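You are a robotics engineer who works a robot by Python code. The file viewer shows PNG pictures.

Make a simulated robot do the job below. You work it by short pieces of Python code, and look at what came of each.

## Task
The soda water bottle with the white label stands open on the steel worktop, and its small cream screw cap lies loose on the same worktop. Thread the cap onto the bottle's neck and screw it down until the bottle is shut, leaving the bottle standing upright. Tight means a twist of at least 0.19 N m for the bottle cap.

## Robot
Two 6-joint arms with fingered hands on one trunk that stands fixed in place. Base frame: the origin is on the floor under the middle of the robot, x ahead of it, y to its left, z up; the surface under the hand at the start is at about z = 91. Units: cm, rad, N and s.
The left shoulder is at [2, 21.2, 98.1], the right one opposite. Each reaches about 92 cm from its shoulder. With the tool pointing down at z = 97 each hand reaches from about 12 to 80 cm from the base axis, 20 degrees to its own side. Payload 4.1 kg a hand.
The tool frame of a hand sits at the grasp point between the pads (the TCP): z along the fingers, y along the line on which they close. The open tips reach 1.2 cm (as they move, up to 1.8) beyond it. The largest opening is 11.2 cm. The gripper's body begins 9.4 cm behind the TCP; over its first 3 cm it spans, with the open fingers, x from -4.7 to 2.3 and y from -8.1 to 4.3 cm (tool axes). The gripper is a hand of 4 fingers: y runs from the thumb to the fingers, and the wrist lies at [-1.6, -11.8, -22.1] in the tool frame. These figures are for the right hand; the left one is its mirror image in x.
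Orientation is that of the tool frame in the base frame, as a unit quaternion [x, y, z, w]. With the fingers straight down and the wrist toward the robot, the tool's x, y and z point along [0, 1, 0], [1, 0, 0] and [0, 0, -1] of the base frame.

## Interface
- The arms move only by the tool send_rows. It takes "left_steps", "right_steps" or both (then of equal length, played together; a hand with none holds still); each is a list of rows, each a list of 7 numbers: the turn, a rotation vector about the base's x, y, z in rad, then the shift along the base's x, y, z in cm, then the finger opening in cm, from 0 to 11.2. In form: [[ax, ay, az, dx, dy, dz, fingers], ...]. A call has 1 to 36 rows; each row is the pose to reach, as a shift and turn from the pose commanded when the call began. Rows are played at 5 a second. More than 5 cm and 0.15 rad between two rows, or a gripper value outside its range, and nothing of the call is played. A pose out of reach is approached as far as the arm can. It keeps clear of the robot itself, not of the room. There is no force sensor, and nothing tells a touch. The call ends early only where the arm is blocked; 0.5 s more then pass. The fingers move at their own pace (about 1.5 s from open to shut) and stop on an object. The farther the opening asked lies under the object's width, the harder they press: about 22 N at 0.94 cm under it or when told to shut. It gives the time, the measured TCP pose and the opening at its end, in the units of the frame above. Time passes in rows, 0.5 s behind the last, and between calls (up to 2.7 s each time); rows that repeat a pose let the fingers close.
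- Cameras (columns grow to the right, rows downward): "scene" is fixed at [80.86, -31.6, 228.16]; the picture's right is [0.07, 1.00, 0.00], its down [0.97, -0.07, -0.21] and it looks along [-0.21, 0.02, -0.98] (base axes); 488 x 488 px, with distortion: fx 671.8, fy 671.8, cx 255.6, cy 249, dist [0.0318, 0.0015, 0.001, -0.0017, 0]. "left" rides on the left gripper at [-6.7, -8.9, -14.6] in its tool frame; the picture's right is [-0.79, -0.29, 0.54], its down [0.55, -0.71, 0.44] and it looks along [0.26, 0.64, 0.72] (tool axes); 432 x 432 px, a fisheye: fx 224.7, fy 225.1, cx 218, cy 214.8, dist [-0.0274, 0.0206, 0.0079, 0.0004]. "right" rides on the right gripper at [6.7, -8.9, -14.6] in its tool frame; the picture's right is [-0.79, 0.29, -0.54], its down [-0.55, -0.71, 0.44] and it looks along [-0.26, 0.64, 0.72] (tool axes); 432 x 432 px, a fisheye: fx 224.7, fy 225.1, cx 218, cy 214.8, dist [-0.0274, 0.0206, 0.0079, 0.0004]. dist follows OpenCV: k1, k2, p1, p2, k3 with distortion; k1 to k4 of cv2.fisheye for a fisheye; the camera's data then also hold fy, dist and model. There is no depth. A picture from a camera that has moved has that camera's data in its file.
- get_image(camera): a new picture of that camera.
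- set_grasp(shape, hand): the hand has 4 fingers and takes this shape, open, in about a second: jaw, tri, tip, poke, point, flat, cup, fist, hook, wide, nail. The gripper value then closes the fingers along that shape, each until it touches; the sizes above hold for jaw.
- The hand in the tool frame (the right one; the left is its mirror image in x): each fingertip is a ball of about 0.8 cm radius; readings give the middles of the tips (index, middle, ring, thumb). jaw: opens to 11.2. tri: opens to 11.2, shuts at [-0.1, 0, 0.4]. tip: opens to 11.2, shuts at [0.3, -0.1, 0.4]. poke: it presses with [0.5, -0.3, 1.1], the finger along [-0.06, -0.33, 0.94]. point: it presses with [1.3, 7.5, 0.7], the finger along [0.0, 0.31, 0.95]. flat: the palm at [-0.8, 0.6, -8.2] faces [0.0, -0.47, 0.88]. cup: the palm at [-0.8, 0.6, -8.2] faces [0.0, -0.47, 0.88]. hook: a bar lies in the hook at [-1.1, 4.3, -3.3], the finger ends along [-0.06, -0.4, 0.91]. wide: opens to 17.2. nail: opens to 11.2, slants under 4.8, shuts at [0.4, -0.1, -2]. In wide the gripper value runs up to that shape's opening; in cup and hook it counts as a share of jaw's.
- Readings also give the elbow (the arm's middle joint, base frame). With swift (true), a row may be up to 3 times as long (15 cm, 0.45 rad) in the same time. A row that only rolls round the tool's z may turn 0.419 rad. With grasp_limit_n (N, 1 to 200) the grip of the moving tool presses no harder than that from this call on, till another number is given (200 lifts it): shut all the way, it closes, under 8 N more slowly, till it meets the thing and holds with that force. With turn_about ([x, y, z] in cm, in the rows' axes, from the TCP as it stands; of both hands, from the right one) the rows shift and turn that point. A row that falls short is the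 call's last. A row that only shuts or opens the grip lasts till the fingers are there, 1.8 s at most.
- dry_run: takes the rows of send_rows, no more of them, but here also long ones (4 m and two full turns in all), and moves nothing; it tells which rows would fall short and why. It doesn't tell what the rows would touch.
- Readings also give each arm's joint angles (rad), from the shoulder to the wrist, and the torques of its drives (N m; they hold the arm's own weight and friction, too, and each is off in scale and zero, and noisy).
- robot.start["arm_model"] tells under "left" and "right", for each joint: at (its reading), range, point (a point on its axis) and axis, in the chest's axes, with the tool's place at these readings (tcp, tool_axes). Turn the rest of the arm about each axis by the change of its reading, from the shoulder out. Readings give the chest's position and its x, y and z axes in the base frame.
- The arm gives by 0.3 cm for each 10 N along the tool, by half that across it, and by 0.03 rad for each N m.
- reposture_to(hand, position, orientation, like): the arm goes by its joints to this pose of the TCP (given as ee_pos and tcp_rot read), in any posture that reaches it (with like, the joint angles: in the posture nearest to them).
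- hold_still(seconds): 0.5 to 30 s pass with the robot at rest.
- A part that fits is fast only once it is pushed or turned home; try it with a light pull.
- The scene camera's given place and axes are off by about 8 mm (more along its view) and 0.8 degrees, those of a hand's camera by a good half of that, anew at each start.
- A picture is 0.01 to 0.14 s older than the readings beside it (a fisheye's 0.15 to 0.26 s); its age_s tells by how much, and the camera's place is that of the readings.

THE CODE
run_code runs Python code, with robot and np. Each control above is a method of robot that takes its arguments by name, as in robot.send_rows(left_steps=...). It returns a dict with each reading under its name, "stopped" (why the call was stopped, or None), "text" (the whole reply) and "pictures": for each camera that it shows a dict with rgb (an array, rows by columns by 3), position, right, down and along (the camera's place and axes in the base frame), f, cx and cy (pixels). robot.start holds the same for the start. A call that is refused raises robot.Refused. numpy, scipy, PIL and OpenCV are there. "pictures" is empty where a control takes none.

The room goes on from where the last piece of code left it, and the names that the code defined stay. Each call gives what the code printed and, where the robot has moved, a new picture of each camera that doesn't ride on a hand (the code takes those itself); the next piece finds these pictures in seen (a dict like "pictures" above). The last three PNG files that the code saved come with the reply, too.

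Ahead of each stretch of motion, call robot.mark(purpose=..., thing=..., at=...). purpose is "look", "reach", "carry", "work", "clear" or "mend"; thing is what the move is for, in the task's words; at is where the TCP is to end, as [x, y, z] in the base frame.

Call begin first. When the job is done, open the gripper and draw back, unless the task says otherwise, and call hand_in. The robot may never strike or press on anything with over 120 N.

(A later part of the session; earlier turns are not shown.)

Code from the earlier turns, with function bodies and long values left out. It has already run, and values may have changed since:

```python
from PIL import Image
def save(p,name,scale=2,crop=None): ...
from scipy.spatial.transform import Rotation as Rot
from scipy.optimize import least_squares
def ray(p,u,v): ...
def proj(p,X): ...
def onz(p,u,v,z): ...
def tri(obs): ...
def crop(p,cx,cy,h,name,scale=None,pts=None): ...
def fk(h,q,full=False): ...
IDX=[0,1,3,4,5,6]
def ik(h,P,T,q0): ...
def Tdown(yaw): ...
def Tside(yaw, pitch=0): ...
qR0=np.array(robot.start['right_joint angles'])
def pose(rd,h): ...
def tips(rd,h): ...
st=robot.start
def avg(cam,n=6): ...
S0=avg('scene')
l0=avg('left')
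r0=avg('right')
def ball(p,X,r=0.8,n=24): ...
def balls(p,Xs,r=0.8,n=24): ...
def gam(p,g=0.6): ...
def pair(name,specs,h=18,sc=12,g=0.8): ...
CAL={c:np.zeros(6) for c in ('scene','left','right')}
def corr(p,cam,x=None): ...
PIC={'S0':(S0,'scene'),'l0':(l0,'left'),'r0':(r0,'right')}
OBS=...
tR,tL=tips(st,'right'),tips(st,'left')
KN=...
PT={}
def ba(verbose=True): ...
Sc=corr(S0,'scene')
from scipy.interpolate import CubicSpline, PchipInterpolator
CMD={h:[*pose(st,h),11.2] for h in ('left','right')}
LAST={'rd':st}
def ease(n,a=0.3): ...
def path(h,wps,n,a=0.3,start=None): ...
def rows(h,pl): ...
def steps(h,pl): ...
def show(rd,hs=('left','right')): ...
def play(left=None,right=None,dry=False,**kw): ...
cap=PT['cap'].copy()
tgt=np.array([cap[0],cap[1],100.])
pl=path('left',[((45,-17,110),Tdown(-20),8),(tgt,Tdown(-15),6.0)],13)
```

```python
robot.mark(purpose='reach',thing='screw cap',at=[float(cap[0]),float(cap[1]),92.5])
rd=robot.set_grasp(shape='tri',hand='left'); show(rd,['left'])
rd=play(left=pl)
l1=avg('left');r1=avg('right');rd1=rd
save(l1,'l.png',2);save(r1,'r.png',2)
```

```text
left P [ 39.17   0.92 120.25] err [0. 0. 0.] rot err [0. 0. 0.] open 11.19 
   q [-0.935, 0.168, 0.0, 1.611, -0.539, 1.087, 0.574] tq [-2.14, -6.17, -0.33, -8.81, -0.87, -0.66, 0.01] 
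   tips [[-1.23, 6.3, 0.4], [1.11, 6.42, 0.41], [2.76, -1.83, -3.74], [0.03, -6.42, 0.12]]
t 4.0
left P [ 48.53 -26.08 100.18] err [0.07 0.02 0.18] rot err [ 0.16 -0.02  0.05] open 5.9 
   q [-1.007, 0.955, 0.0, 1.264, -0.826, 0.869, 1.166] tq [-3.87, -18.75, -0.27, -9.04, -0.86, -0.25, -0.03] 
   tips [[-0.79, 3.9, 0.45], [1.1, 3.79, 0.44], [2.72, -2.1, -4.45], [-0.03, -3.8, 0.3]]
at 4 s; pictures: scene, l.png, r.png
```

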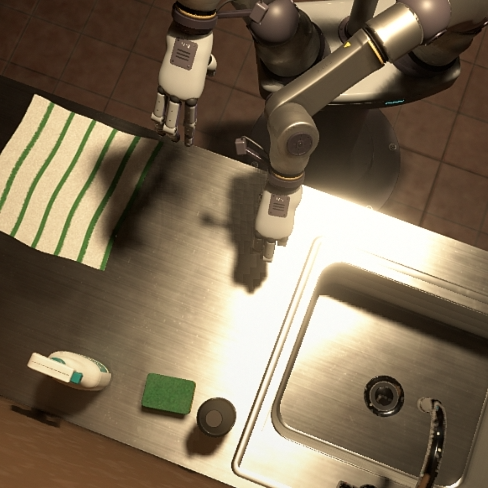

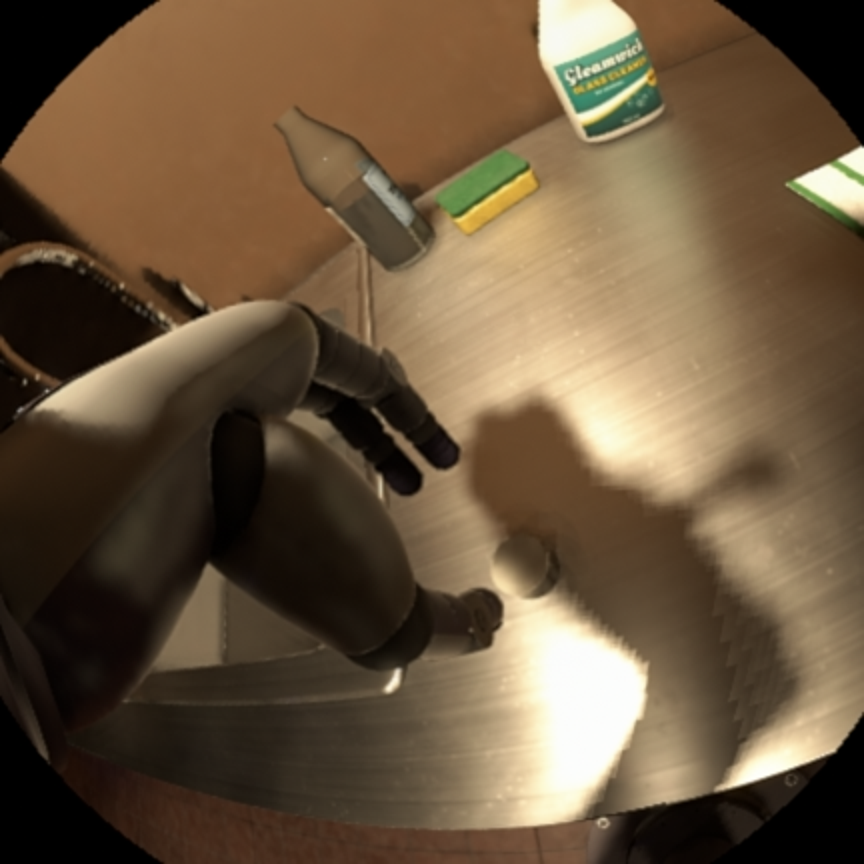

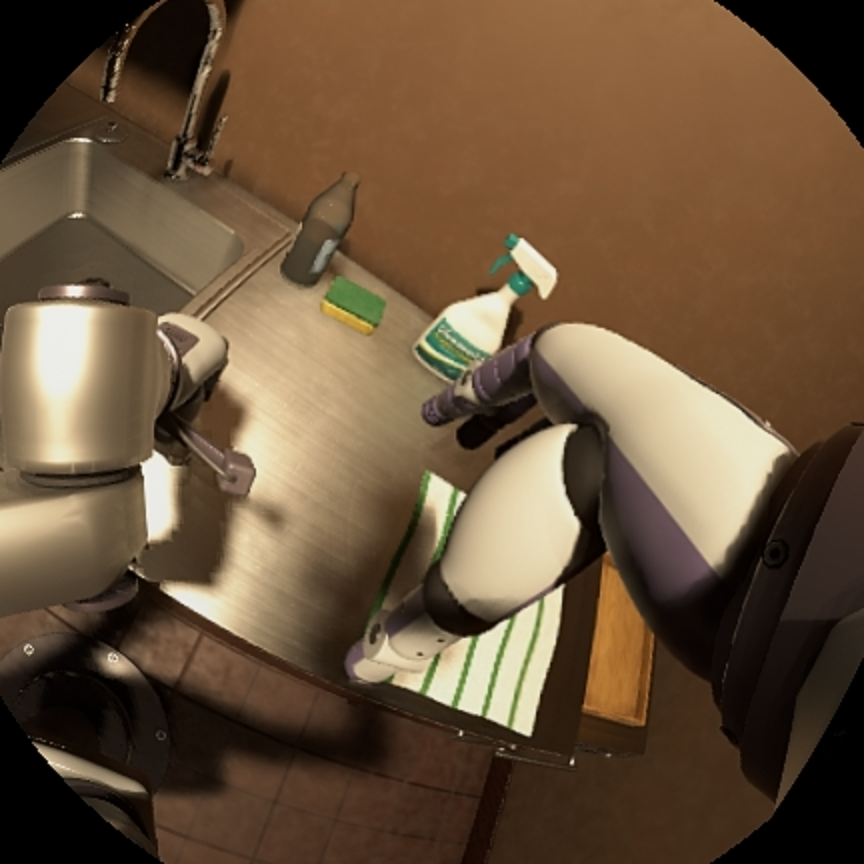

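```python
def circ(C,r,n=36,ax=(0,0,1)):
    ax=np.array(ax,float);a=np.cross(ax,[1,0.1,0]);a/=np.linalg.norm(a);b=np.cross(ax,a)
    return np.array([np.array(C)+r*(np.cos(t)*a+np.sin(t)*b) for t in np.linspace(0,2*np.pi,n,endpoint=False)])
lc=corr(l1,'left')
pts=np.vstack([proj(lc,circ(cap,1.55)),proj(lc,circ([cap[0],cap[1],91],1.55))])
a=crop(gam(l1,.7),262,284,28,None,12,pts);b=crop(gam(l1,.7),262,284,28,None,12)
c=crop(gam(l1,.5),212,232,28,None,12,balls(lc,tips(rd1,'left')));d=crop(gam(l1,.5),240,305,28,None,12,balls(lc,tips(rd1,'left')))
Image.fromarray(np.vstack([np.hstack([a,b]),np.hstack([c,d])])).save('a.png')
crop(gam(l1,.8),178,94,50,'b.png',10,proj(lc,circ(PT['top'],1.39)))
pair('c.png',[(l1,243,96),(l1,400,92)],h=30,sc=10)
print(proj(lc,[PT['spg'],PT['tow'],PT['top'],PT['cap']]))
```

```text
[[237.89  91.47]
 [389.12  92.47]
 [140.24  58.97]
 [255.3  281.89]]
at 4 s; pictures: a.png, b.png, c.png
```

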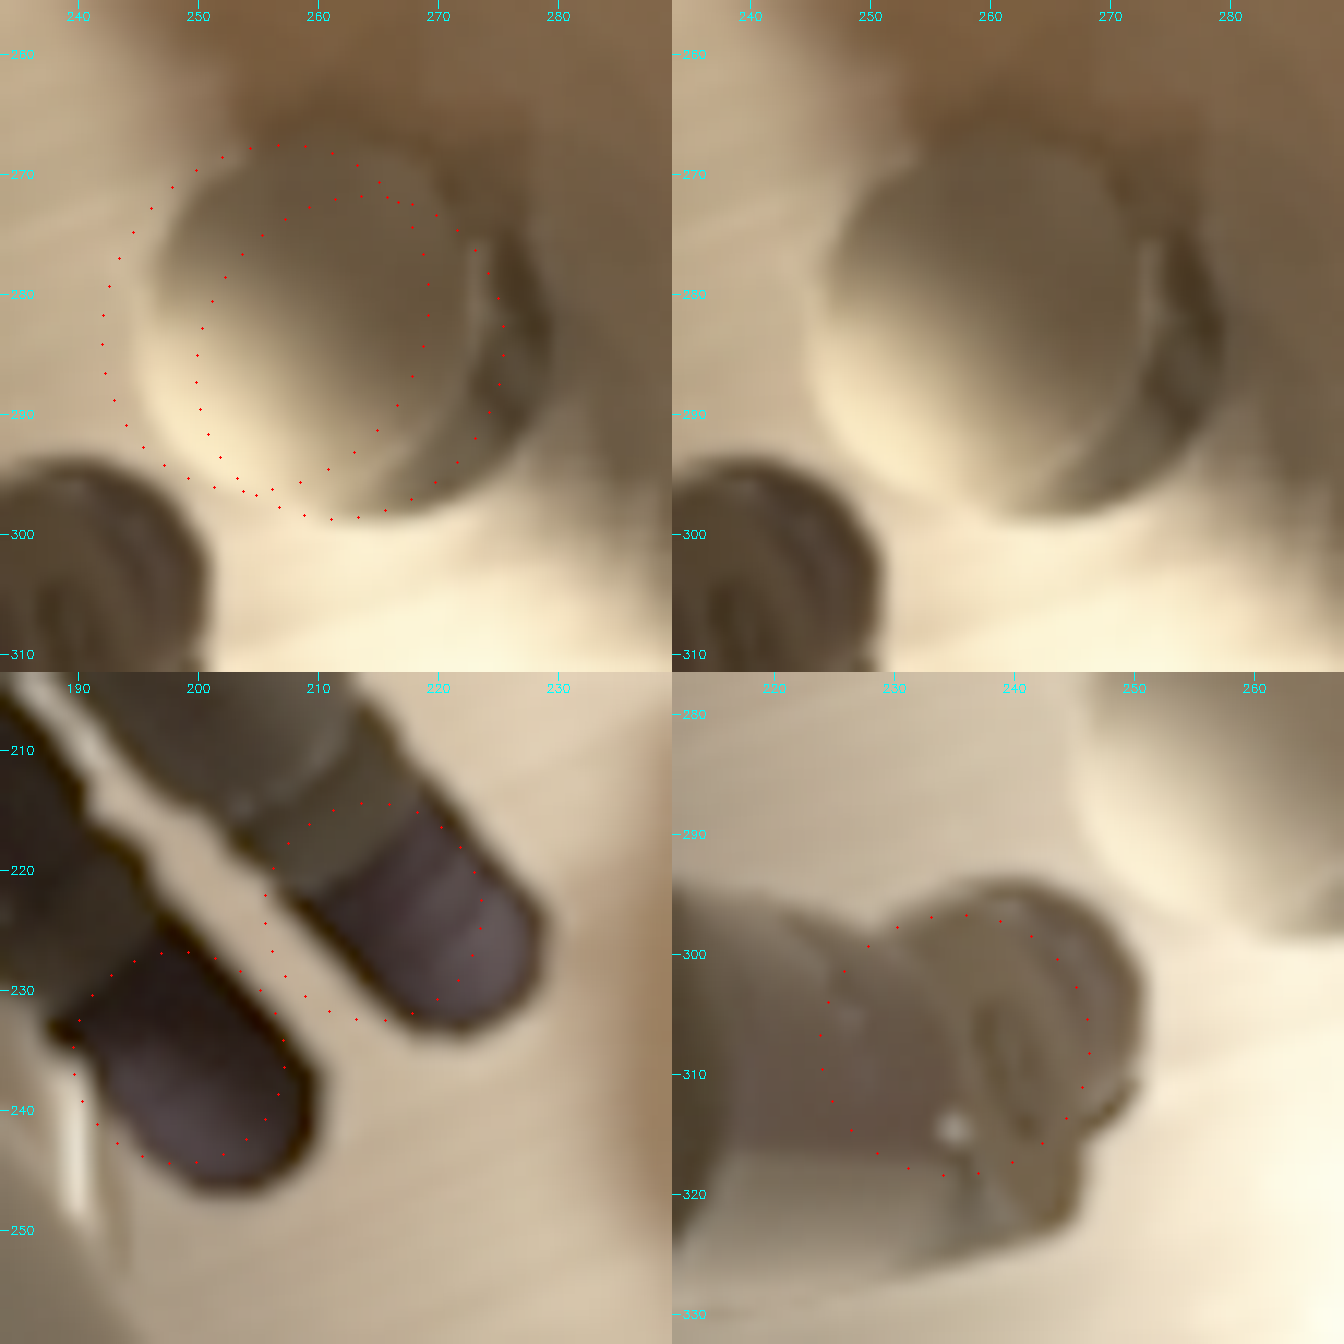

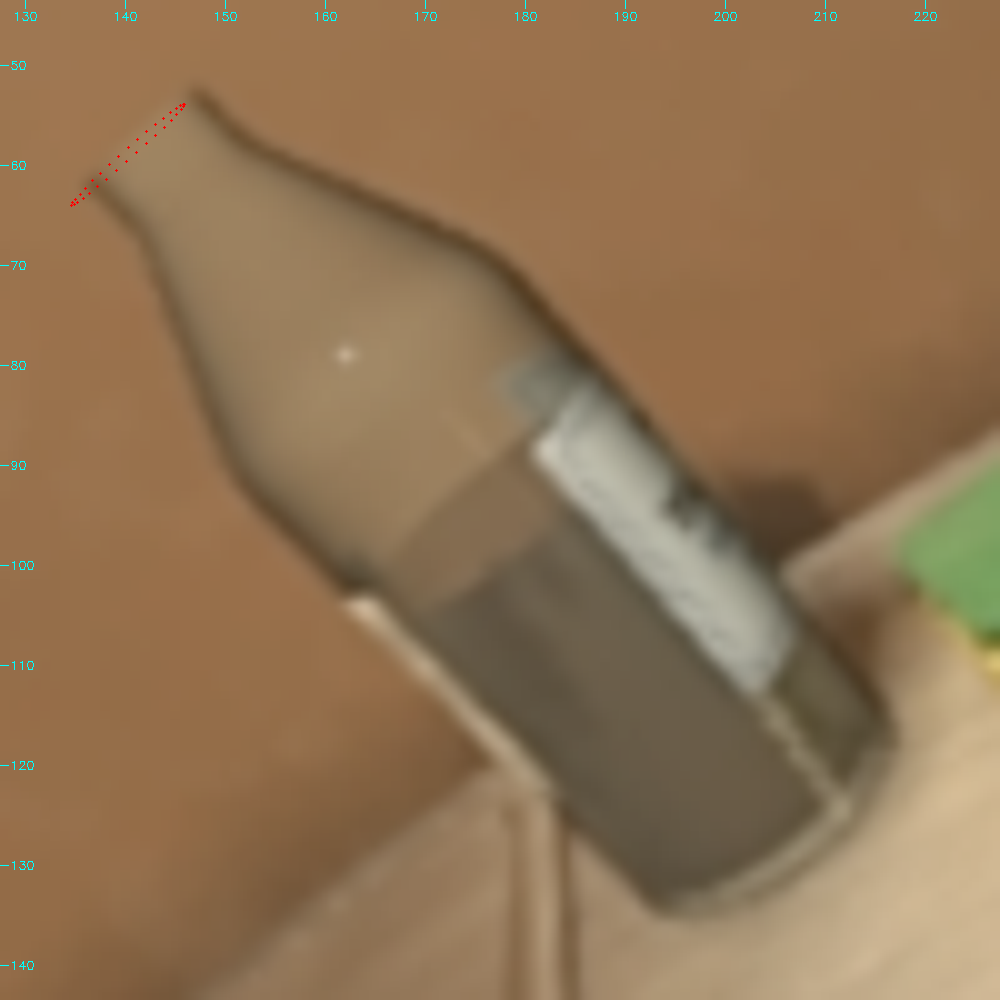

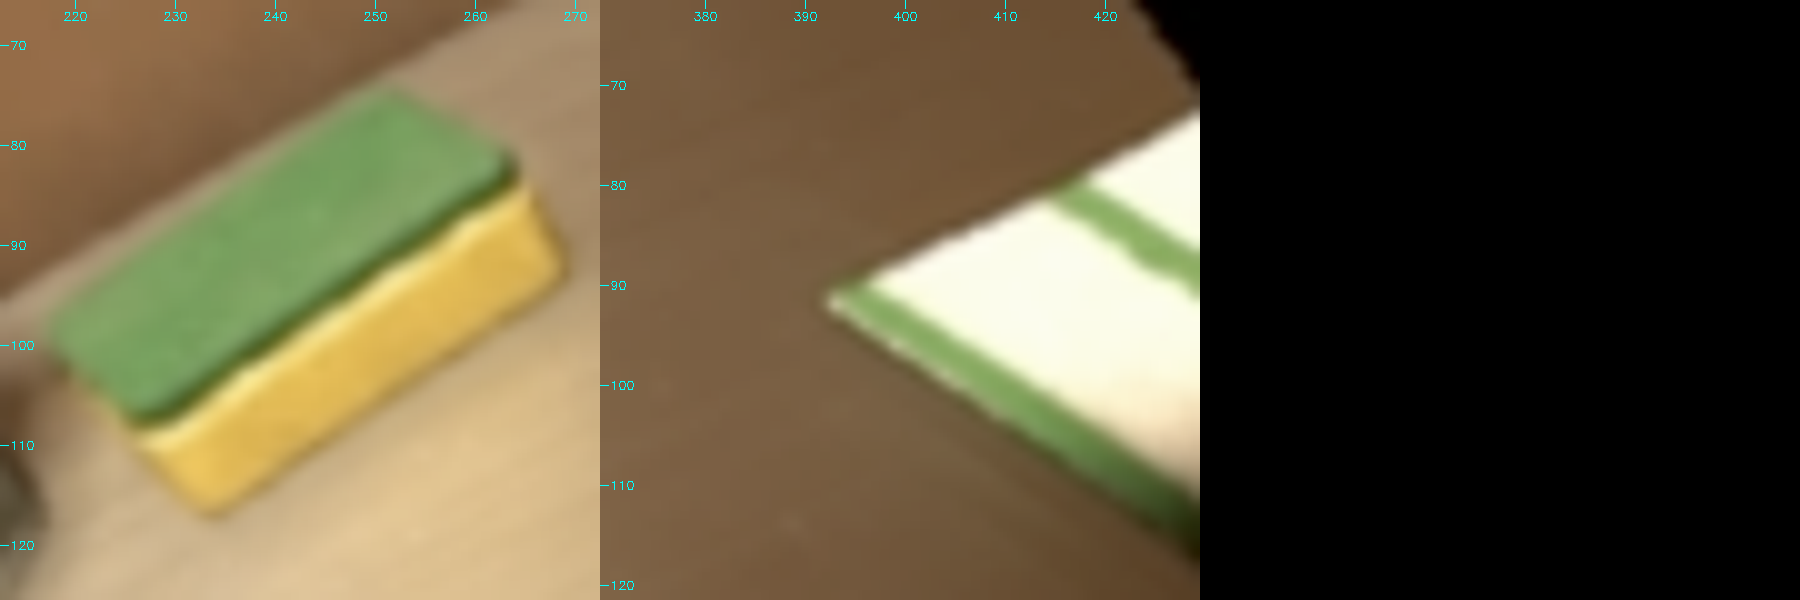

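```python
g=robot.get_image(camera='left'); print(g.keys()); 
def rel(p,rd,h):
    P,T=pose(rd,h); B=np.stack([p['right'],p['down'],p['along']],1); return T.T@(p['position']-P),(T.T@B).T
np.set_printoptions(precision=3,suppress=True)
print(rel(l0,st,'left'));print(rel(l1,rd1,'left'))
print(fk('left',np.array(rd1['left_joint angles']))[0],fk('left',np.array(rd1['left_joint angles']))[1],pose(rd1,'left'))
np.set_printoptions(precision=2,suppress=True)
PIC['l1']=(l1,'left')
OBS+=[('l1','cap',258.7,281.5,.7),('l1','top',141.7,57.3,.8),('l1','spg',240.3,90.3,.8),('l1','tow',391.8,91.3,.8)]
t1=tips(rd1,'left')
KN+=[('l1',t1[0],221,225.5,2),('l1',t1[1],202,238.5,2),('l1',t1[3],240,304.5,2.5)]
ba()
```

```text
dict_keys(['stopped', 'text', 'taken', 'pictures'])
(array([ -6.579,  -8.752, -14.68 ]), array([[-0.792, -0.286,  0.539],
       [ 0.553, -0.71 ,  0.435],
       [ 0.259,  0.643,  0.721]]))
(array([ -6.699,  -8.846, -14.446]), array([[-0.792, -0.287,  0.538],
       [ 0.554, -0.708,  0.438],
       [ 0.256,  0.645,  0.72 ]]))
[ 48.585 -26.032 100.132] [[ 0.259  0.966  0.002]
 [ 0.966 -0.259  0.002]
 [ 0.003  0.001 -1.   ]] (array([ 48.53, -26.08, 100.18]), array([[ 0.258,  0.966,  0.   ],
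       [ 0.966, -0.258,  0.003],
       [ 0.003, -0.   , -1.   ]]))
scene [ 0.2  -0.47  0.37] [0.28 0.24 0.33] sd [0.41 0.47 0.33] [0.24 0.19 0.14]
left [-0.27  0.01  0.9 ] [ 0.01  0.37 -0.15] sd [0.08 0.09 0.17] [0.2  0.18 0.18]
right [ 0.52 -0.15 -0.66] [-0.18  0.41 -0.06] sd [0.11 0.1  0.24] [0.2 0.2 0.2]
cap [ 48.48 -26.27  92.8 ] [0.12 0.08 0.22]
drain [82.17 -2.13 72.86] [0.26 0.2  0.47]
rim [ 49.75 -15.11  91.02] [0.21 0.16 0.41]
spg [ 78.1  -47.88  93.61] [0.21 0.14 0.25]
top [ 83.12 -38.36 110.95] [0.17 0.12 0.2 ]
tow [ 52.41 -60.07  91.26] [0.17 0.2  0.27]
rms 0.6788143042208904
  big l0 [ 44.32  -2.91 119.85] [ 1.62 -0.08]
  big l1 [ 52.09 -27.85  99.73] [-5.03 -1.89]
at 4 s; pictures: none, as the robot has not moved
```

```python
l1b=avg('left'); print({k:v for k,v in l1b.items() if k!='rgb'}); print({k:v for k,v in l1.items() if k!='rgb'})
d=np.abs(l1b['rgb']-l1['rgb']); print(d.mean(),d.max())
a=crop(gam(l1,.5),225,260,60,None,6);b=crop(gam(l1b,.5),225,260,60,None,6,balls(corr(l1b,'left'),t1))
Image.fromarray(np.hstack([a,b])).save('a.png')
r=robot.dry_run(left_steps=[[0,0,0,0,0,0,6.0]]); print(r['text'],r.keys())
print(t1)
```

```text
{'position': array([ 38.25, -30.31, 114.61]), 'right': array([-0.48, -0.69, -0.54]), 'down': array([-0.54,  0.72, -0.44]), 'along': array([ 0.69,  0.08, -0.72]), 'f': 224.7, 'cx': 218.0, 'cy': 214.8, 'fy': 225.1, 'dist': array([-0.03,  0.02,  0.01,  0.  ]), 'model': 'fisheye', 'age_s': 0.237}
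{'position': array([ 38.25, -30.31, 114.61]), 'right': array([-0.48, -0.69, -0.54]), 'down': array([-0.54,  0.72, -0.44]), 'along': array([ 0.69,  0.08, -0.72]), 'f': 224.7, 'cx': 218.0, 'cy': 214.8, 'fy': 225.1, 'dist': array([-0.03,  0.02,  0.01,  0.  ]), 'model': 'fisheye', 'age_s': 0.237}
0.8194370022671849 3.833333333333343
every row is in reach
left fingertips at the last pose, as now bent (base frame): [[51.9, -27.9, 99.6], [52.5, -25.9, 99.7], [47.2, -22.8, 104.5], [44.8, -25.0, 99.7]] dict_keys(['stopped', 'text', 'every row is in reach', 'left fingertips at the last pose, as now bent (base frame)', 'pictures'])
[[ 52.09 -27.85  99.73]
 [ 52.48 -25.99  99.74]
 [ 47.2  -22.92 104.64]
 [ 44.85 -25.13  99.88]]
at 4 s; pictures: scene, a.png
```

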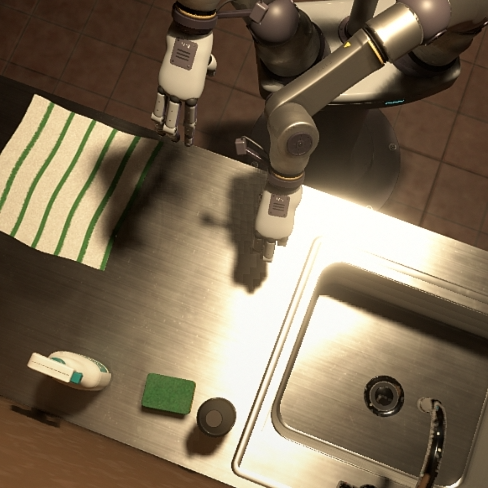

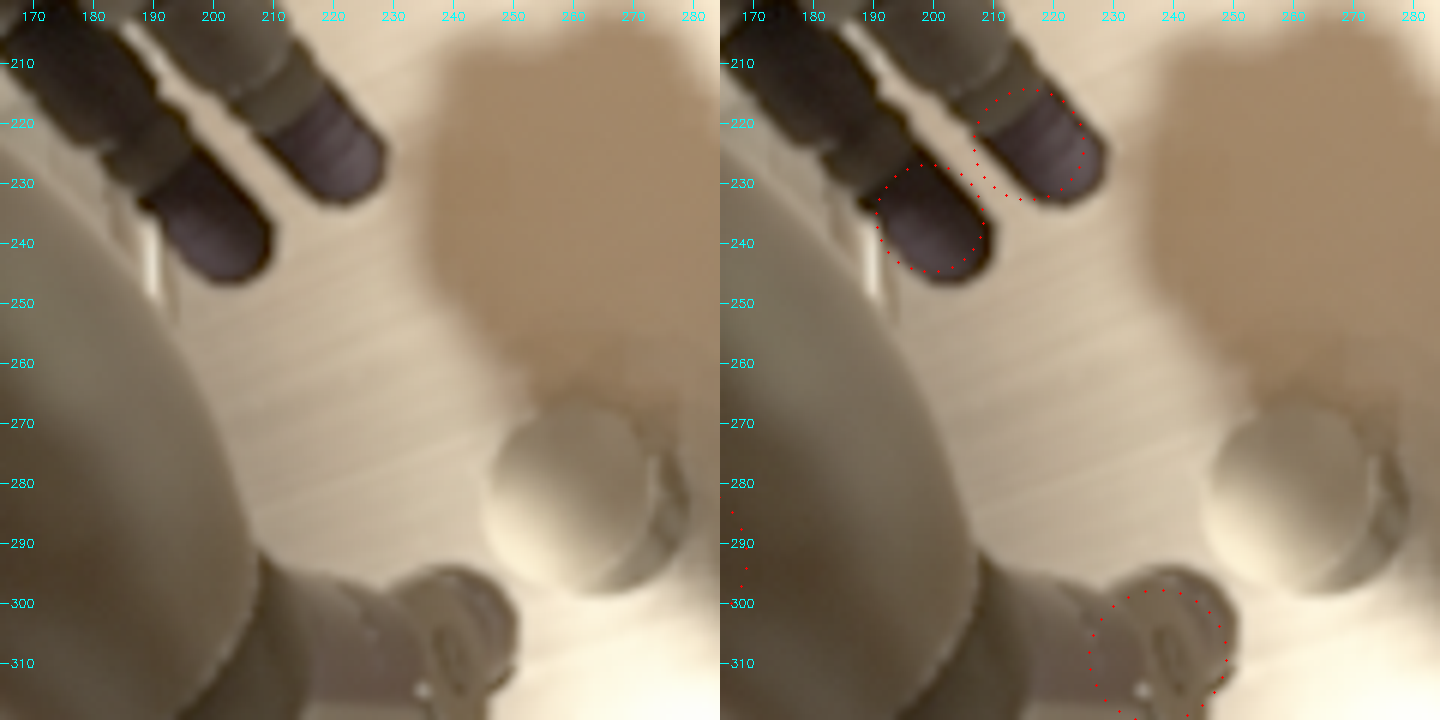

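```python
G=np.array([48.38,-26.33,92.5])
rd=play(left=path('left',[(G,Tdown(-15),5.0)],6,a=.4))
l2=avg('left');rd2=rd
lc=corr(l2,'left');cap=PT['cap']
pts=np.vstack([proj(lc,circ(cap,1.55)),proj(lc,circ([cap[0],cap[1],91],1.55)),balls(lc,tips(rd,'left'))])
a=crop(gam(l2,.5),225,265,55,None,7);b=crop(gam(l2,.5),225,265,55,None,7,pts)
Image.fromarray(np.hstack([a,b])).save('a.png');save(l2,'l.png',2)
```

```text
t 5.6
left P [ 48.44 -26.19  92.36] err [ 0.06  0.14 -0.14] rot err [ 0.16 -0.02  0.05] open 5.12 
   q [-0.969, 1.0, 0.0, 1.463, -1.033, 0.7, 1.419] tq [-3.68, -19.11, -0.29, -8.46, -0.75, -0.2, 0.02] 
   tips [[-0.87, 3.29, 0.43], [1.09, 3.26, 0.44], [2.72, -2.1, -4.45], [-0.08, -3.41, 0.28]]
at 6 s; pictures: scene, a.png, l.png
```

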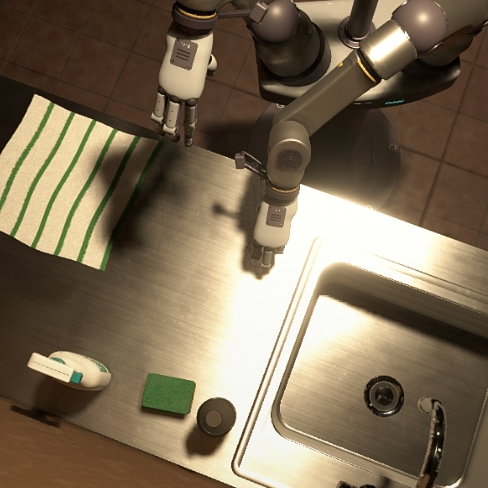

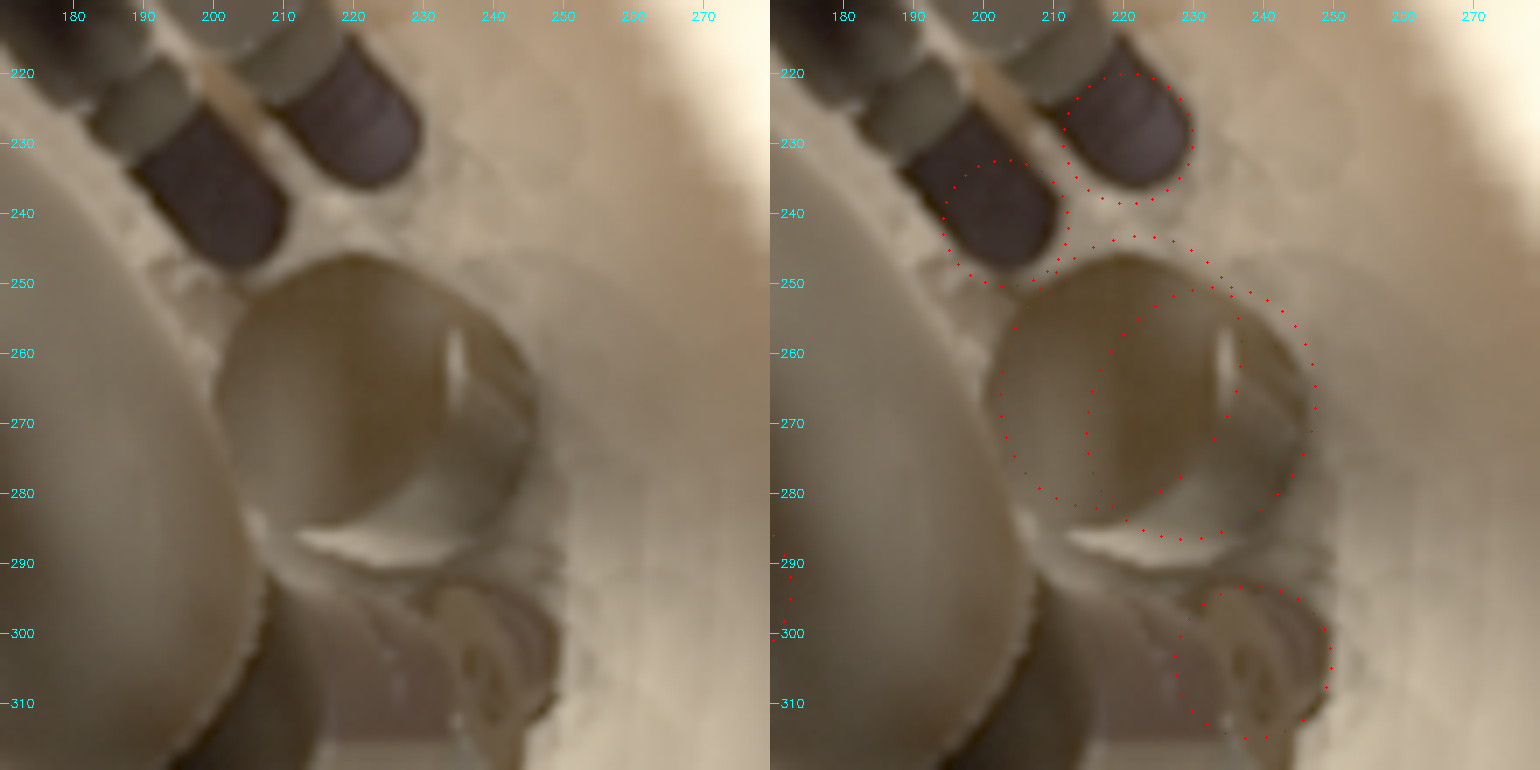

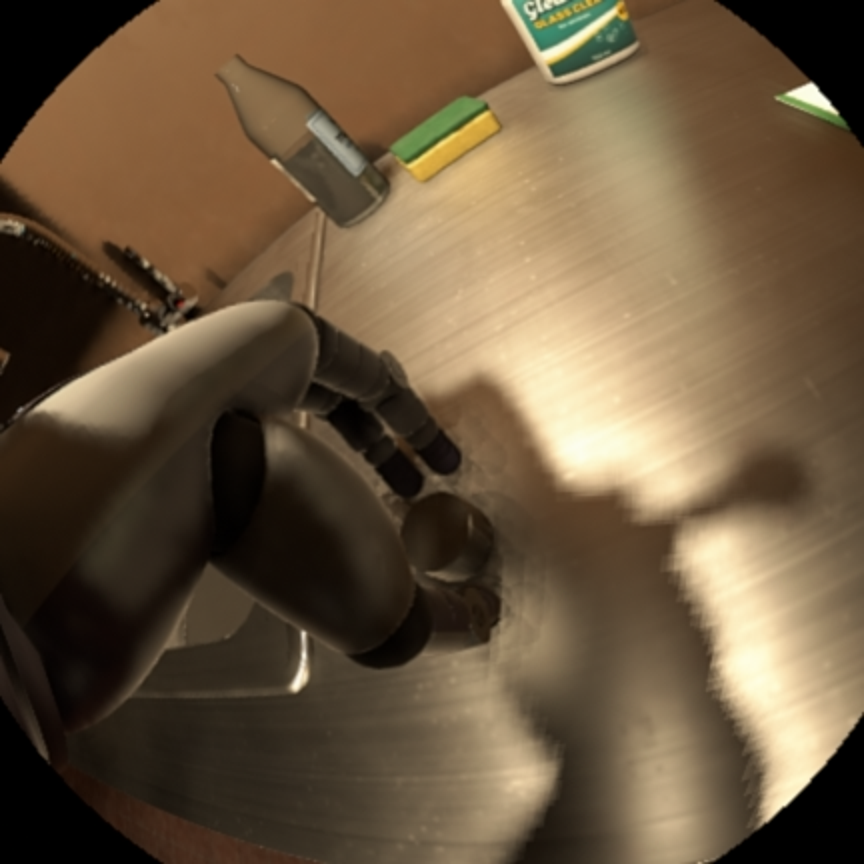

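```python
print(rel(l2,rd2,'left')[0])
PIC['l2']=(l2,'left')
X=onz(lc,217.5,265.5,92.8); P,T=CMD['left'][:2]; print(X,T.T@(X-P))
P,T=pose(rd2,'left');print(T.T@(X-P))
print(tri([(corr(l1,'left'),258.7,281.5),(lc,217.5,265.5)]))
pair('c.png',[(l2,222,68),(l2,400,50),(l2,120,36)],h=30,sc=9)
print(proj(lc,[PT['spg'],PT['tow'],PT['top'],PT['cap']]))
```

```text
[ -6.69  -8.79 -14.74]
[ 48.36 -26.03  92.8 ] [ 0.28 -0.1  -0.3 ]
[ 0.13 -0.12 -0.44]
(array([ 48.35, -26.19,  92.92]), [0.14, 0.14])
[[219.09  61.93]
 [387.26  46.98]
 [113.16  30.24]
 [218.89 262.39]]
at 6 s; pictures: c.png
```

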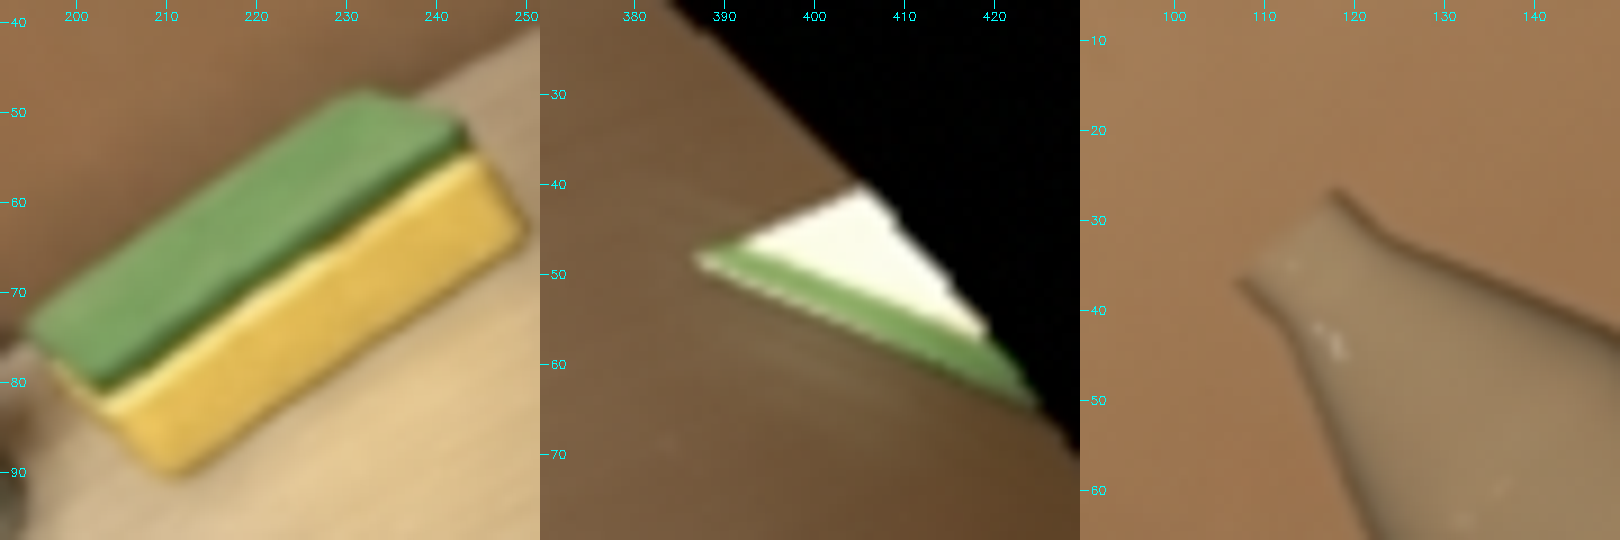

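```python
OBS+=[('l2','cap',217.5,265.5,1.2),('l2','top',112.4,31.5,1.),('l2','spg',219,62.7,1.),('l2','tow',386.3,48,1.)]
P,T,_=CMD['left']
rd=play(left=[(P,T,1.0)])
l3=avg('left');rd3=rd
lc=corr(l3,'left')
pts=np.vstack([balls(lc,tips(rd,'left'))])
a=crop(gam(l3,.5),225,265,45,None,8);b=crop(gam(l3,.5),225,265,45,None,8,pts)
Image.fromarray(np.hstack([a,b])).save('a.png')
```

```text
t 6.9
left P [ 48.42 -26.2   92.37] err [ 0.04  0.13 -0.13] rot err [ 0.16 -0.02  0.05] open 2.53 
   q [-0.969, 1.0, 0.0, 1.463, -1.031, 0.7, 1.419] tq [-3.87, -19.2, -0.27, -8.69, -0.75, -0.13, 0.01] 
   tips [[-0.82, 1.84, 0.49], [1.17, 2.01, 0.41], [2.64, -2.19, -5.33], [-0.15, -2.16, 0.25]]
at 7 s; pictures: scene, a.png
```

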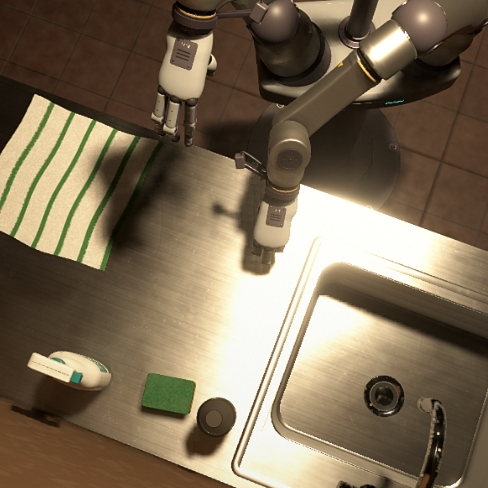

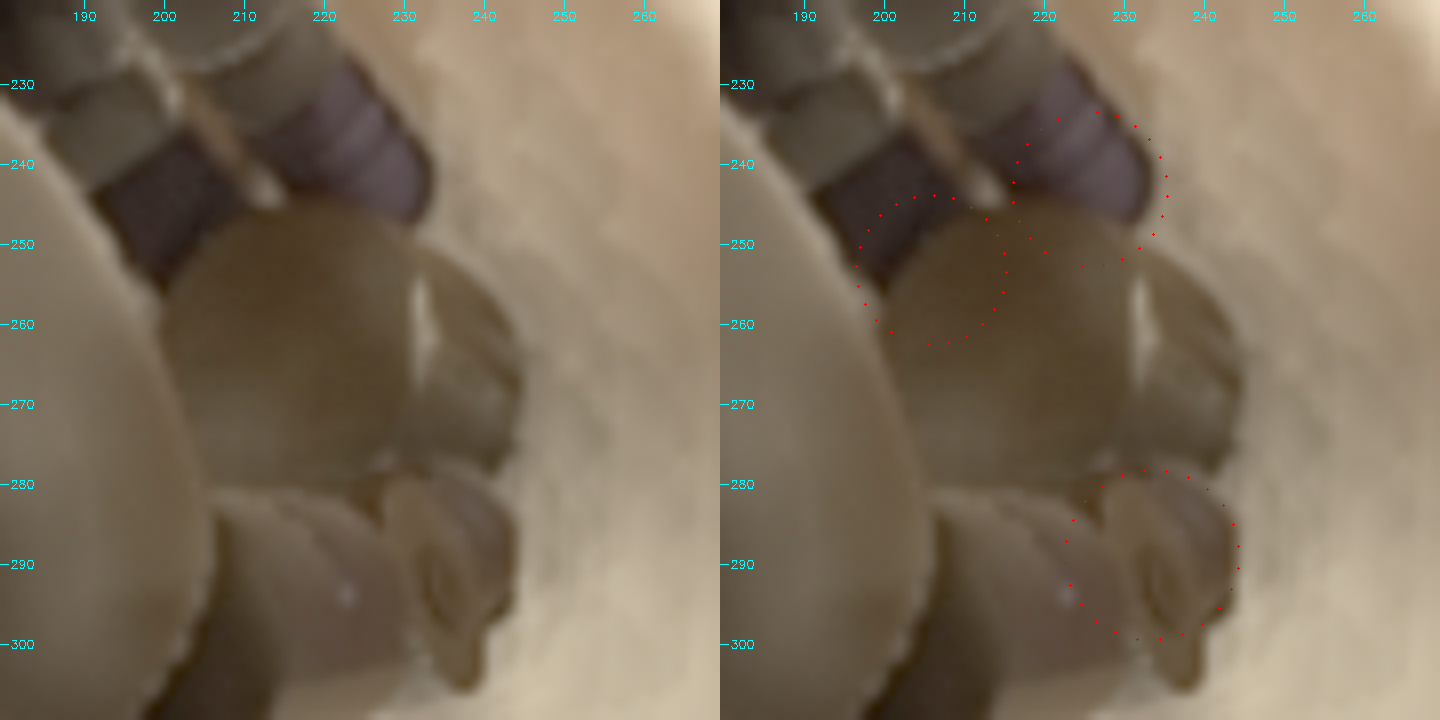

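```python
ba()
B0=PT['top'].copy()
def zonaxis(p,u,v,B):
    o,d=ray(p,u,v); t=((B[:2]-o[:2])@d[:2])/(d[:2]@d[:2]); X=o+t*d; return X[2],np.linalg.norm(X[:2]-B[:2])
lc=corr(l1,'left')
for u,v in [(136.3,62),(147.3,52.5),(141,67.5),(152.5,57.5),(150,91),(177,68.5),(162,104),(187,80),(192,133.5),(217,116)]: print((u,v),np.array(zonaxis(lc,u,v,B0)))
def info(h,q):
    P,T,pts,ax=fk(h,q,True); w=pts[5]; f=pts[4]+ax[4]*((w-pts[4])@ax[4])
    return f'q {q} elbow {pts[3]} wrist {w} forearm end {f}'
for pitch in (0,12,20):
    print('pitch',pitch)
    for yaw in (0,15,30):
        q,e=ik('right',np.array([B0[0],B0[1],101]),Tside(yaw,pitch),qR0); print(' B',yaw,round(e,2),info('right',q))
    for yaw in (30,50,70,90):
        q,e=ik('right',np.array([45,-21,101]),Tside(yaw,pitch),q); print(' W',yaw,round(e,2),info('right',q))
```

```text
scene [ 0.05 -0.49  0.38] [0.27 0.33 0.3 ] sd [0.4  0.47 0.32] [0.23 0.19 0.14]
left [-0.23 -0.03  0.86] [-0.08  0.27 -0.02] sd [0.08 0.08 0.17] [0.18 0.17 0.17]
right [ 0.55 -0.16 -0.69] [-0.22  0.32 -0.05] sd [0.11 0.1  0.24] [0.19 0.2  0.2 ]
cap [ 48.46 -26.17  92.75] [0.12 0.07 0.19]
drain [82.18 -2.02 72.85] [0.26 0.19 0.45]
rim [ 49.74 -15.03  90.99] [0.21 0.16 0.4 ]
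spg [ 78.11 -47.84  93.5 ] [0.2  0.13 0.21]
top [ 83.12 -38.33 110.9 ] [0.16 0.11 0.18]
tow [ 52.43 -60.04  91.11] [0.16 0.18 0.24]
rms 0.7229165460717791
  big l1 [ 52.09 -27.85  99.73] [-5.1  -1.82]
(136.3, 62) [110.98   1.12]
(147.3, 52.5) [110.95   1.53]
(141, 67.5) [109.54   1.23]
(152.5, 57.5) [109.52   1.59]
(150, 91) [104.76   3.18]
(177, 68.5) [104.65   3.59]
(162, 104) [100.98   3.32]
(187, 80) [101.44   3.58]
(192, 133.5) [91.16  3.13]
(217, 116) [90.58  3.6 ]
pitch 0
 B 0 0.0 q [ 0.    1.04  0.    0.96  0.82 -0.88  0.54] elbow [ 35.93 -26.75 112.76] wrist [ 60.99 -26.51  99.35] forearm end [ 62.94 -23.93 104.71]
 B 15 0.0 q [ 0.08  0.96  0.    1.14  0.44 -0.71  0.87] elbow [ 34.45 -30.01 114.43] wrist [ 58.69 -32.64  99.35] forearm end [ 60.47 -28.22 103.41]
 B 30 0.0 q [ 0.18  0.94  0.    1.21 -0.11 -0.62  1.31] elbow [ 33.66 -33.11 114.  ] wrist [ 58.05 -39.16  99.35] forearm end [ 58.79 -33.15 100.94]
 W 30 5.7 q [-0.49  0.51  0.    2.57  0.8  -1.54  1.18] elbow [ 20.77 -22.3  130.37] wrist [ 23.7  -15.83 102.84] forearm end [ 25.61 -10.34 105.17]
 W 50 6.95 q [ 0.32  0.35  0.    2.57 -0.77 -1.22  1.39] elbow [ 17.24 -37.59 128.02] wrist [ 29.22 -37.05 101.02] forearm end [ 26.63 -31.44 102.02]
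 W 70 2.11 q [ 0.48  0.37  0.    2.57 -1.16 -1.27  1.47] elbow [ 16.94 -40.06 126.7 ] wrist [ 28.92 -39.87  99.51] forearm end [ 25.13 -34.92 100.08]
 W 90 0.0 q [ 0.57  0.43  0.    2.39 -1.56 -1.27  1.69] elbow [ 17.89 -41.9  124.86] wrist [ 33.19 -43.13  99.35] forearm end [ 28.22 -39.39  98.62]
pitch 12
 B 0 0.0 q [ 0.01  0.98  0.    0.89  1.14 -0.75  0.11] elbow [ 34.94 -27.48 114.6 ] wrist [ 61.13 -26.51 103.98] forearm end [ 62.84 -25.96 109.98]
 B 15 0.0 q [ 0.08  0.9   0.    1.03  0.84 -0.48  0.35] elbow [ 33.3  -30.5  116.29] wrist [ 58.82 -32.61 103.98] forearm end [ 60.78 -30.31 109.47]
 B 30 0.0 q [ 0.15  0.88  0.    1.13  0.1  -0.33  1.  ] elbow [ 32.68 -32.72 116.07] wrist [ 58.17 -39.09 103.99] forearm end [ 59.36 -33.54 106.63]
 W 30 3.5 q [-0.44  0.2   0.    2.57  0.81 -1.1   0.79] elbow [ 12.05 -29.07 133.2 ] wrist [ 22.37 -19.95 108.33] forearm end [ 24.35 -15.15 111.83]
 W 50 4.61 q [-0.13  0.05  0.    2.57  0.12 -0.67  0.97] elbow [  7.5  -33.23 133.04] wrist [ 24.7  -29.15 110.16] forearm end [ 24.54 -23.41 112.67]
 W 70 1.71 q [ 0.41  0.22  0.    2.57 -1.11 -1.01  1.48] elbow [ 12.76 -37.83 129.78] wrist [ 28.47 -39.22 104.62] forearm end [ 24.78 -34.17 104.4 ]
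 W 90 0.0 q [ 0.54  0.32  0.    2.38 -1.6  -1.1   1.7 ] elbow [ 15.06 -40.28 127.45] wrist [ 33.19 -42.99 103.99] forearm end [ 28.23 -39.51 102.4 ]
pitch 20
 B 0 0.0 q [ 0.02  0.97  0.    0.8   1.42 -0.71 -0.25] elbow [ 34.7  -27.94 114.89] wrist [ 61.76 -26.51 107.01] forearm end [ 62.96 -27.75 113.03]
 B 15 0.0 q [ 0.11  0.88  0.    0.91  1.35 -0.38 -0.25] elbow [ 32.87 -31.45 116.51] wrist [ 59.43 -32.44 107.01] forearm end [ 60.91 -33.33 113.03]
 B 30 0.6 q [ 0.18  0.87  0.    0.92  0.98 -0.06  0.03] elbow [ 32.29 -33.64 116.12] wrist [ 58.35 -38.76 106.21] forearm end [ 60.06 -37.48 112.1 ]
 W 30 1.67 q [-0.42  0.15  0.    2.57  0.84 -1.    0.66] elbow [ 10.31 -30.17 133.4 ] wrist [ 21.79 -20.75 109.17] forearm end [ 23.93 -16.19 112.89]
 W 50 2.66 q [-0.15  0.02  0.    2.57  0.2  -0.61  0.84] elbow [  6.46 -33.34 133.15] wrist [ 23.95 -28.97 110.63] forearm end [ 24.08 -23.34 113.37]
 W 70 1.24 q [ 0.34  0.14  0.    2.57 -1.05 -0.83  1.46] elbow [ 10.13 -36.39 131.25] wrist [ 28.12 -38.04 107.72] forearm end [ 24.52 -32.95 107.11]
 W 90 0.0 q [ 0.51  0.25  0.    2.37 -1.64 -0.98  1.72] elbow [ 13.25 -39.12 128.9 ] wrist [ 33.19 -42.36 107.02] forearm end [ 28.24 -39.17 104.87]
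at 7 s; pictures: none, as the robot has not moved
```

```python
def jac(h,q):
    P,T,pts,ax=fk(h,q,True); return np.array([np.r_[np.cross(ax[i],(P-pts[i])/100),ax[i]] for i in IDX]).T
PITCH=8
TB=Tside(12,PITCH); hd=np.array([np.cos(np.radians(12)),np.sin(np.radians(12)),0])
GB=np.array([B0[0],B0[1],101.])+0.4*hd
PRE=GB-11*hd+[0,0,1.5]
qpre,e=ik('right',PRE,TB,[0.08,.9,0,1.03,.84,-.48,.35]); print(PRE,e,info('right',qpre))
qB,e=ik('right',GB,TB,qpre); print(e,info('right',qB))
for s in np.linspace(0,1,11):
    q=qR0+(qpre-qR0)*s; P,T,pts,ax=fk('right',q,True); print(round(s,1),P,'z',T[:,2],'cam',P+T@[6.7,-8.9,-14.6],'wrist',pts[5],'elb',pts[3],'det %.4f'%np.linalg.det(jac('right',q)))
print(np.linalg.det(jac('right',qB)))
```

```text
[ 72.75 -40.53 102.5 ] 7.017914507213815e-11 q [ 0.09  0.65  0.    1.62  0.51 -0.81  0.78] elbow [ 27.34 -32.73 123.03] wrist [ 48.63 -33.58 103.94] forearm end [ 51.08 -29.45 107.96]
6.49344338217089e-14 q [ 0.06  0.94  0.    1.03  0.77 -0.58  0.47] elbow [ 34.09 -29.59 115.33] wrist [ 59.39 -31.29 102.44] forearm end [ 61.34 -28.55 107.73]
0.0 [ 32.56 -37.16 124.8 ] z [-0.  0. -1.] cam [ 27.43 -27.28 139.41] wrist [ 21.22 -33.57 146.95] elb [ -3.83 -36.74 131.58] det 0.0212
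0.1 [ 38.74 -31.97 123.08] z [ 0.05  0.13 -0.99] cam [ 31.84 -24.65 138.44] wrist [ 25.87 -32.43 144.68] elb [ -0.87 -35.24 132.61] det 0.0242
0.2 [ 44.46 -27.21 121.46] z [ 0.11  0.29 -0.95] cam [ 36.15 -22.69 137.2 ] wrist [ 30.31 -31.64 141.77] elb [  2.28 -33.95 133.22] det 0.0250
0.3 [ 49.88 -23.33 120.07] z [ 0.17  0.44 -0.88] cam [ 40.36 -21.54 135.67] wrist [ 34.41 -31.18 138.27] elb [  5.57 -32.9  133.4 ] det 0.0233
0.4 [ 55.11 -20.77 118.85] z [ 0.25  0.57 -0.78] cam [ 44.42 -21.29 133.77] wrist [ 38.11 -31.03 134.26] elb [  8.94 -32.11 133.15] det 0.0191
0.5 [ 60.19 -19.87 117.61] z [ 0.35  0.67 -0.65] cam [ 48.24 -21.95 131.4 ] wrist [ 41.31 -31.13 129.81] elb [ 12.32 -31.58 132.47] det 0.0126
0.6 [ 64.93 -20.84 116.06] z [ 0.47  0.71 -0.52] cam [ 51.67 -23.48 128.49] wrist [ 43.96 -31.45 125.  ] elb [ 15.66 -31.32 131.36] det 0.0042
0.7 [ 69.03 -23.7  113.91] z [ 0.62  0.69 -0.38] cam [ 54.5  -25.74 124.96] wrist [ 46.03 -31.91 119.92] elb [ 18.89 -31.32 129.85] det -0.0054
0.8 [ 72.01 -28.25 110.93] z [ 0.76  0.59 -0.27] cam [ 56.54 -28.54 120.83] wrist [ 47.5  -32.46 114.67] elb [ 21.95 -31.57 127.94] det -0.0157
0.9 [ 73.38 -34.07 107.08] z [ 0.89  0.43 -0.19] cam [ 57.62 -31.6  116.18] wrist [ 48.36 -33.03 109.31] elb [ 24.78 -32.05 125.65] det -0.0260
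1.0 [ 72.75 -40.53 102.5 ] z [ 0.97  0.21 -0.14] cam [ 57.67 -34.64 111.17] wrist [ 48.63 -33.58 103.94] elb [ 27.34 -32.73 123.03] det -0.0355
-0.02525725726424993
at 7 s; pictures: none, as the robot has not moved
```

```python
WAIT=np.array([43,-4,116.])
P,T,_=CMD['left']
robot.mark(purpose='carry',thing='screw cap',at=WAIT.tolist())
pl=path('left',[(P+[0,0.3,4],Tdown(-15),1.0),(P+[-2,8,15],Tdown(-12),1.0),(WAIT,Tdown(-8),1.0)],13)
print(steps('left',pl))
rd=play(left=pl)
l4=avg('left');rd4=rd;r4=avg('right')
a=crop(gam(l3,.5),225,265,45,None,8);b=crop(gam(l4,.7),225,265,45,None,8)
Image.fromarray(np.hstack([a,b])).save('a.png');save(l4,'l.png',2)
```

```text
(np.float64(4.045755157846884), 0.01925082553369701)
t 9.8
left P [ 42.98  -3.93 116.16] err [-0.02  0.07  0.16] rot err [0.01 0.16 0.13] open 2.45 
   q [-0.962, 0.349, 0.0, 1.613, -0.744, 1.089, 1.035] tq [-2.71, -8.61, -0.29, -9.45, -0.94, -0.37, -0.04] 
   tips [[-0.82, 1.84, 0.49], [1.17, 2.01, 0.41], [2.77, -2.43, -6.3], [0.03, -2.12, 0.23]]
at 10 s; pictures: scene, a.png, l.png
```

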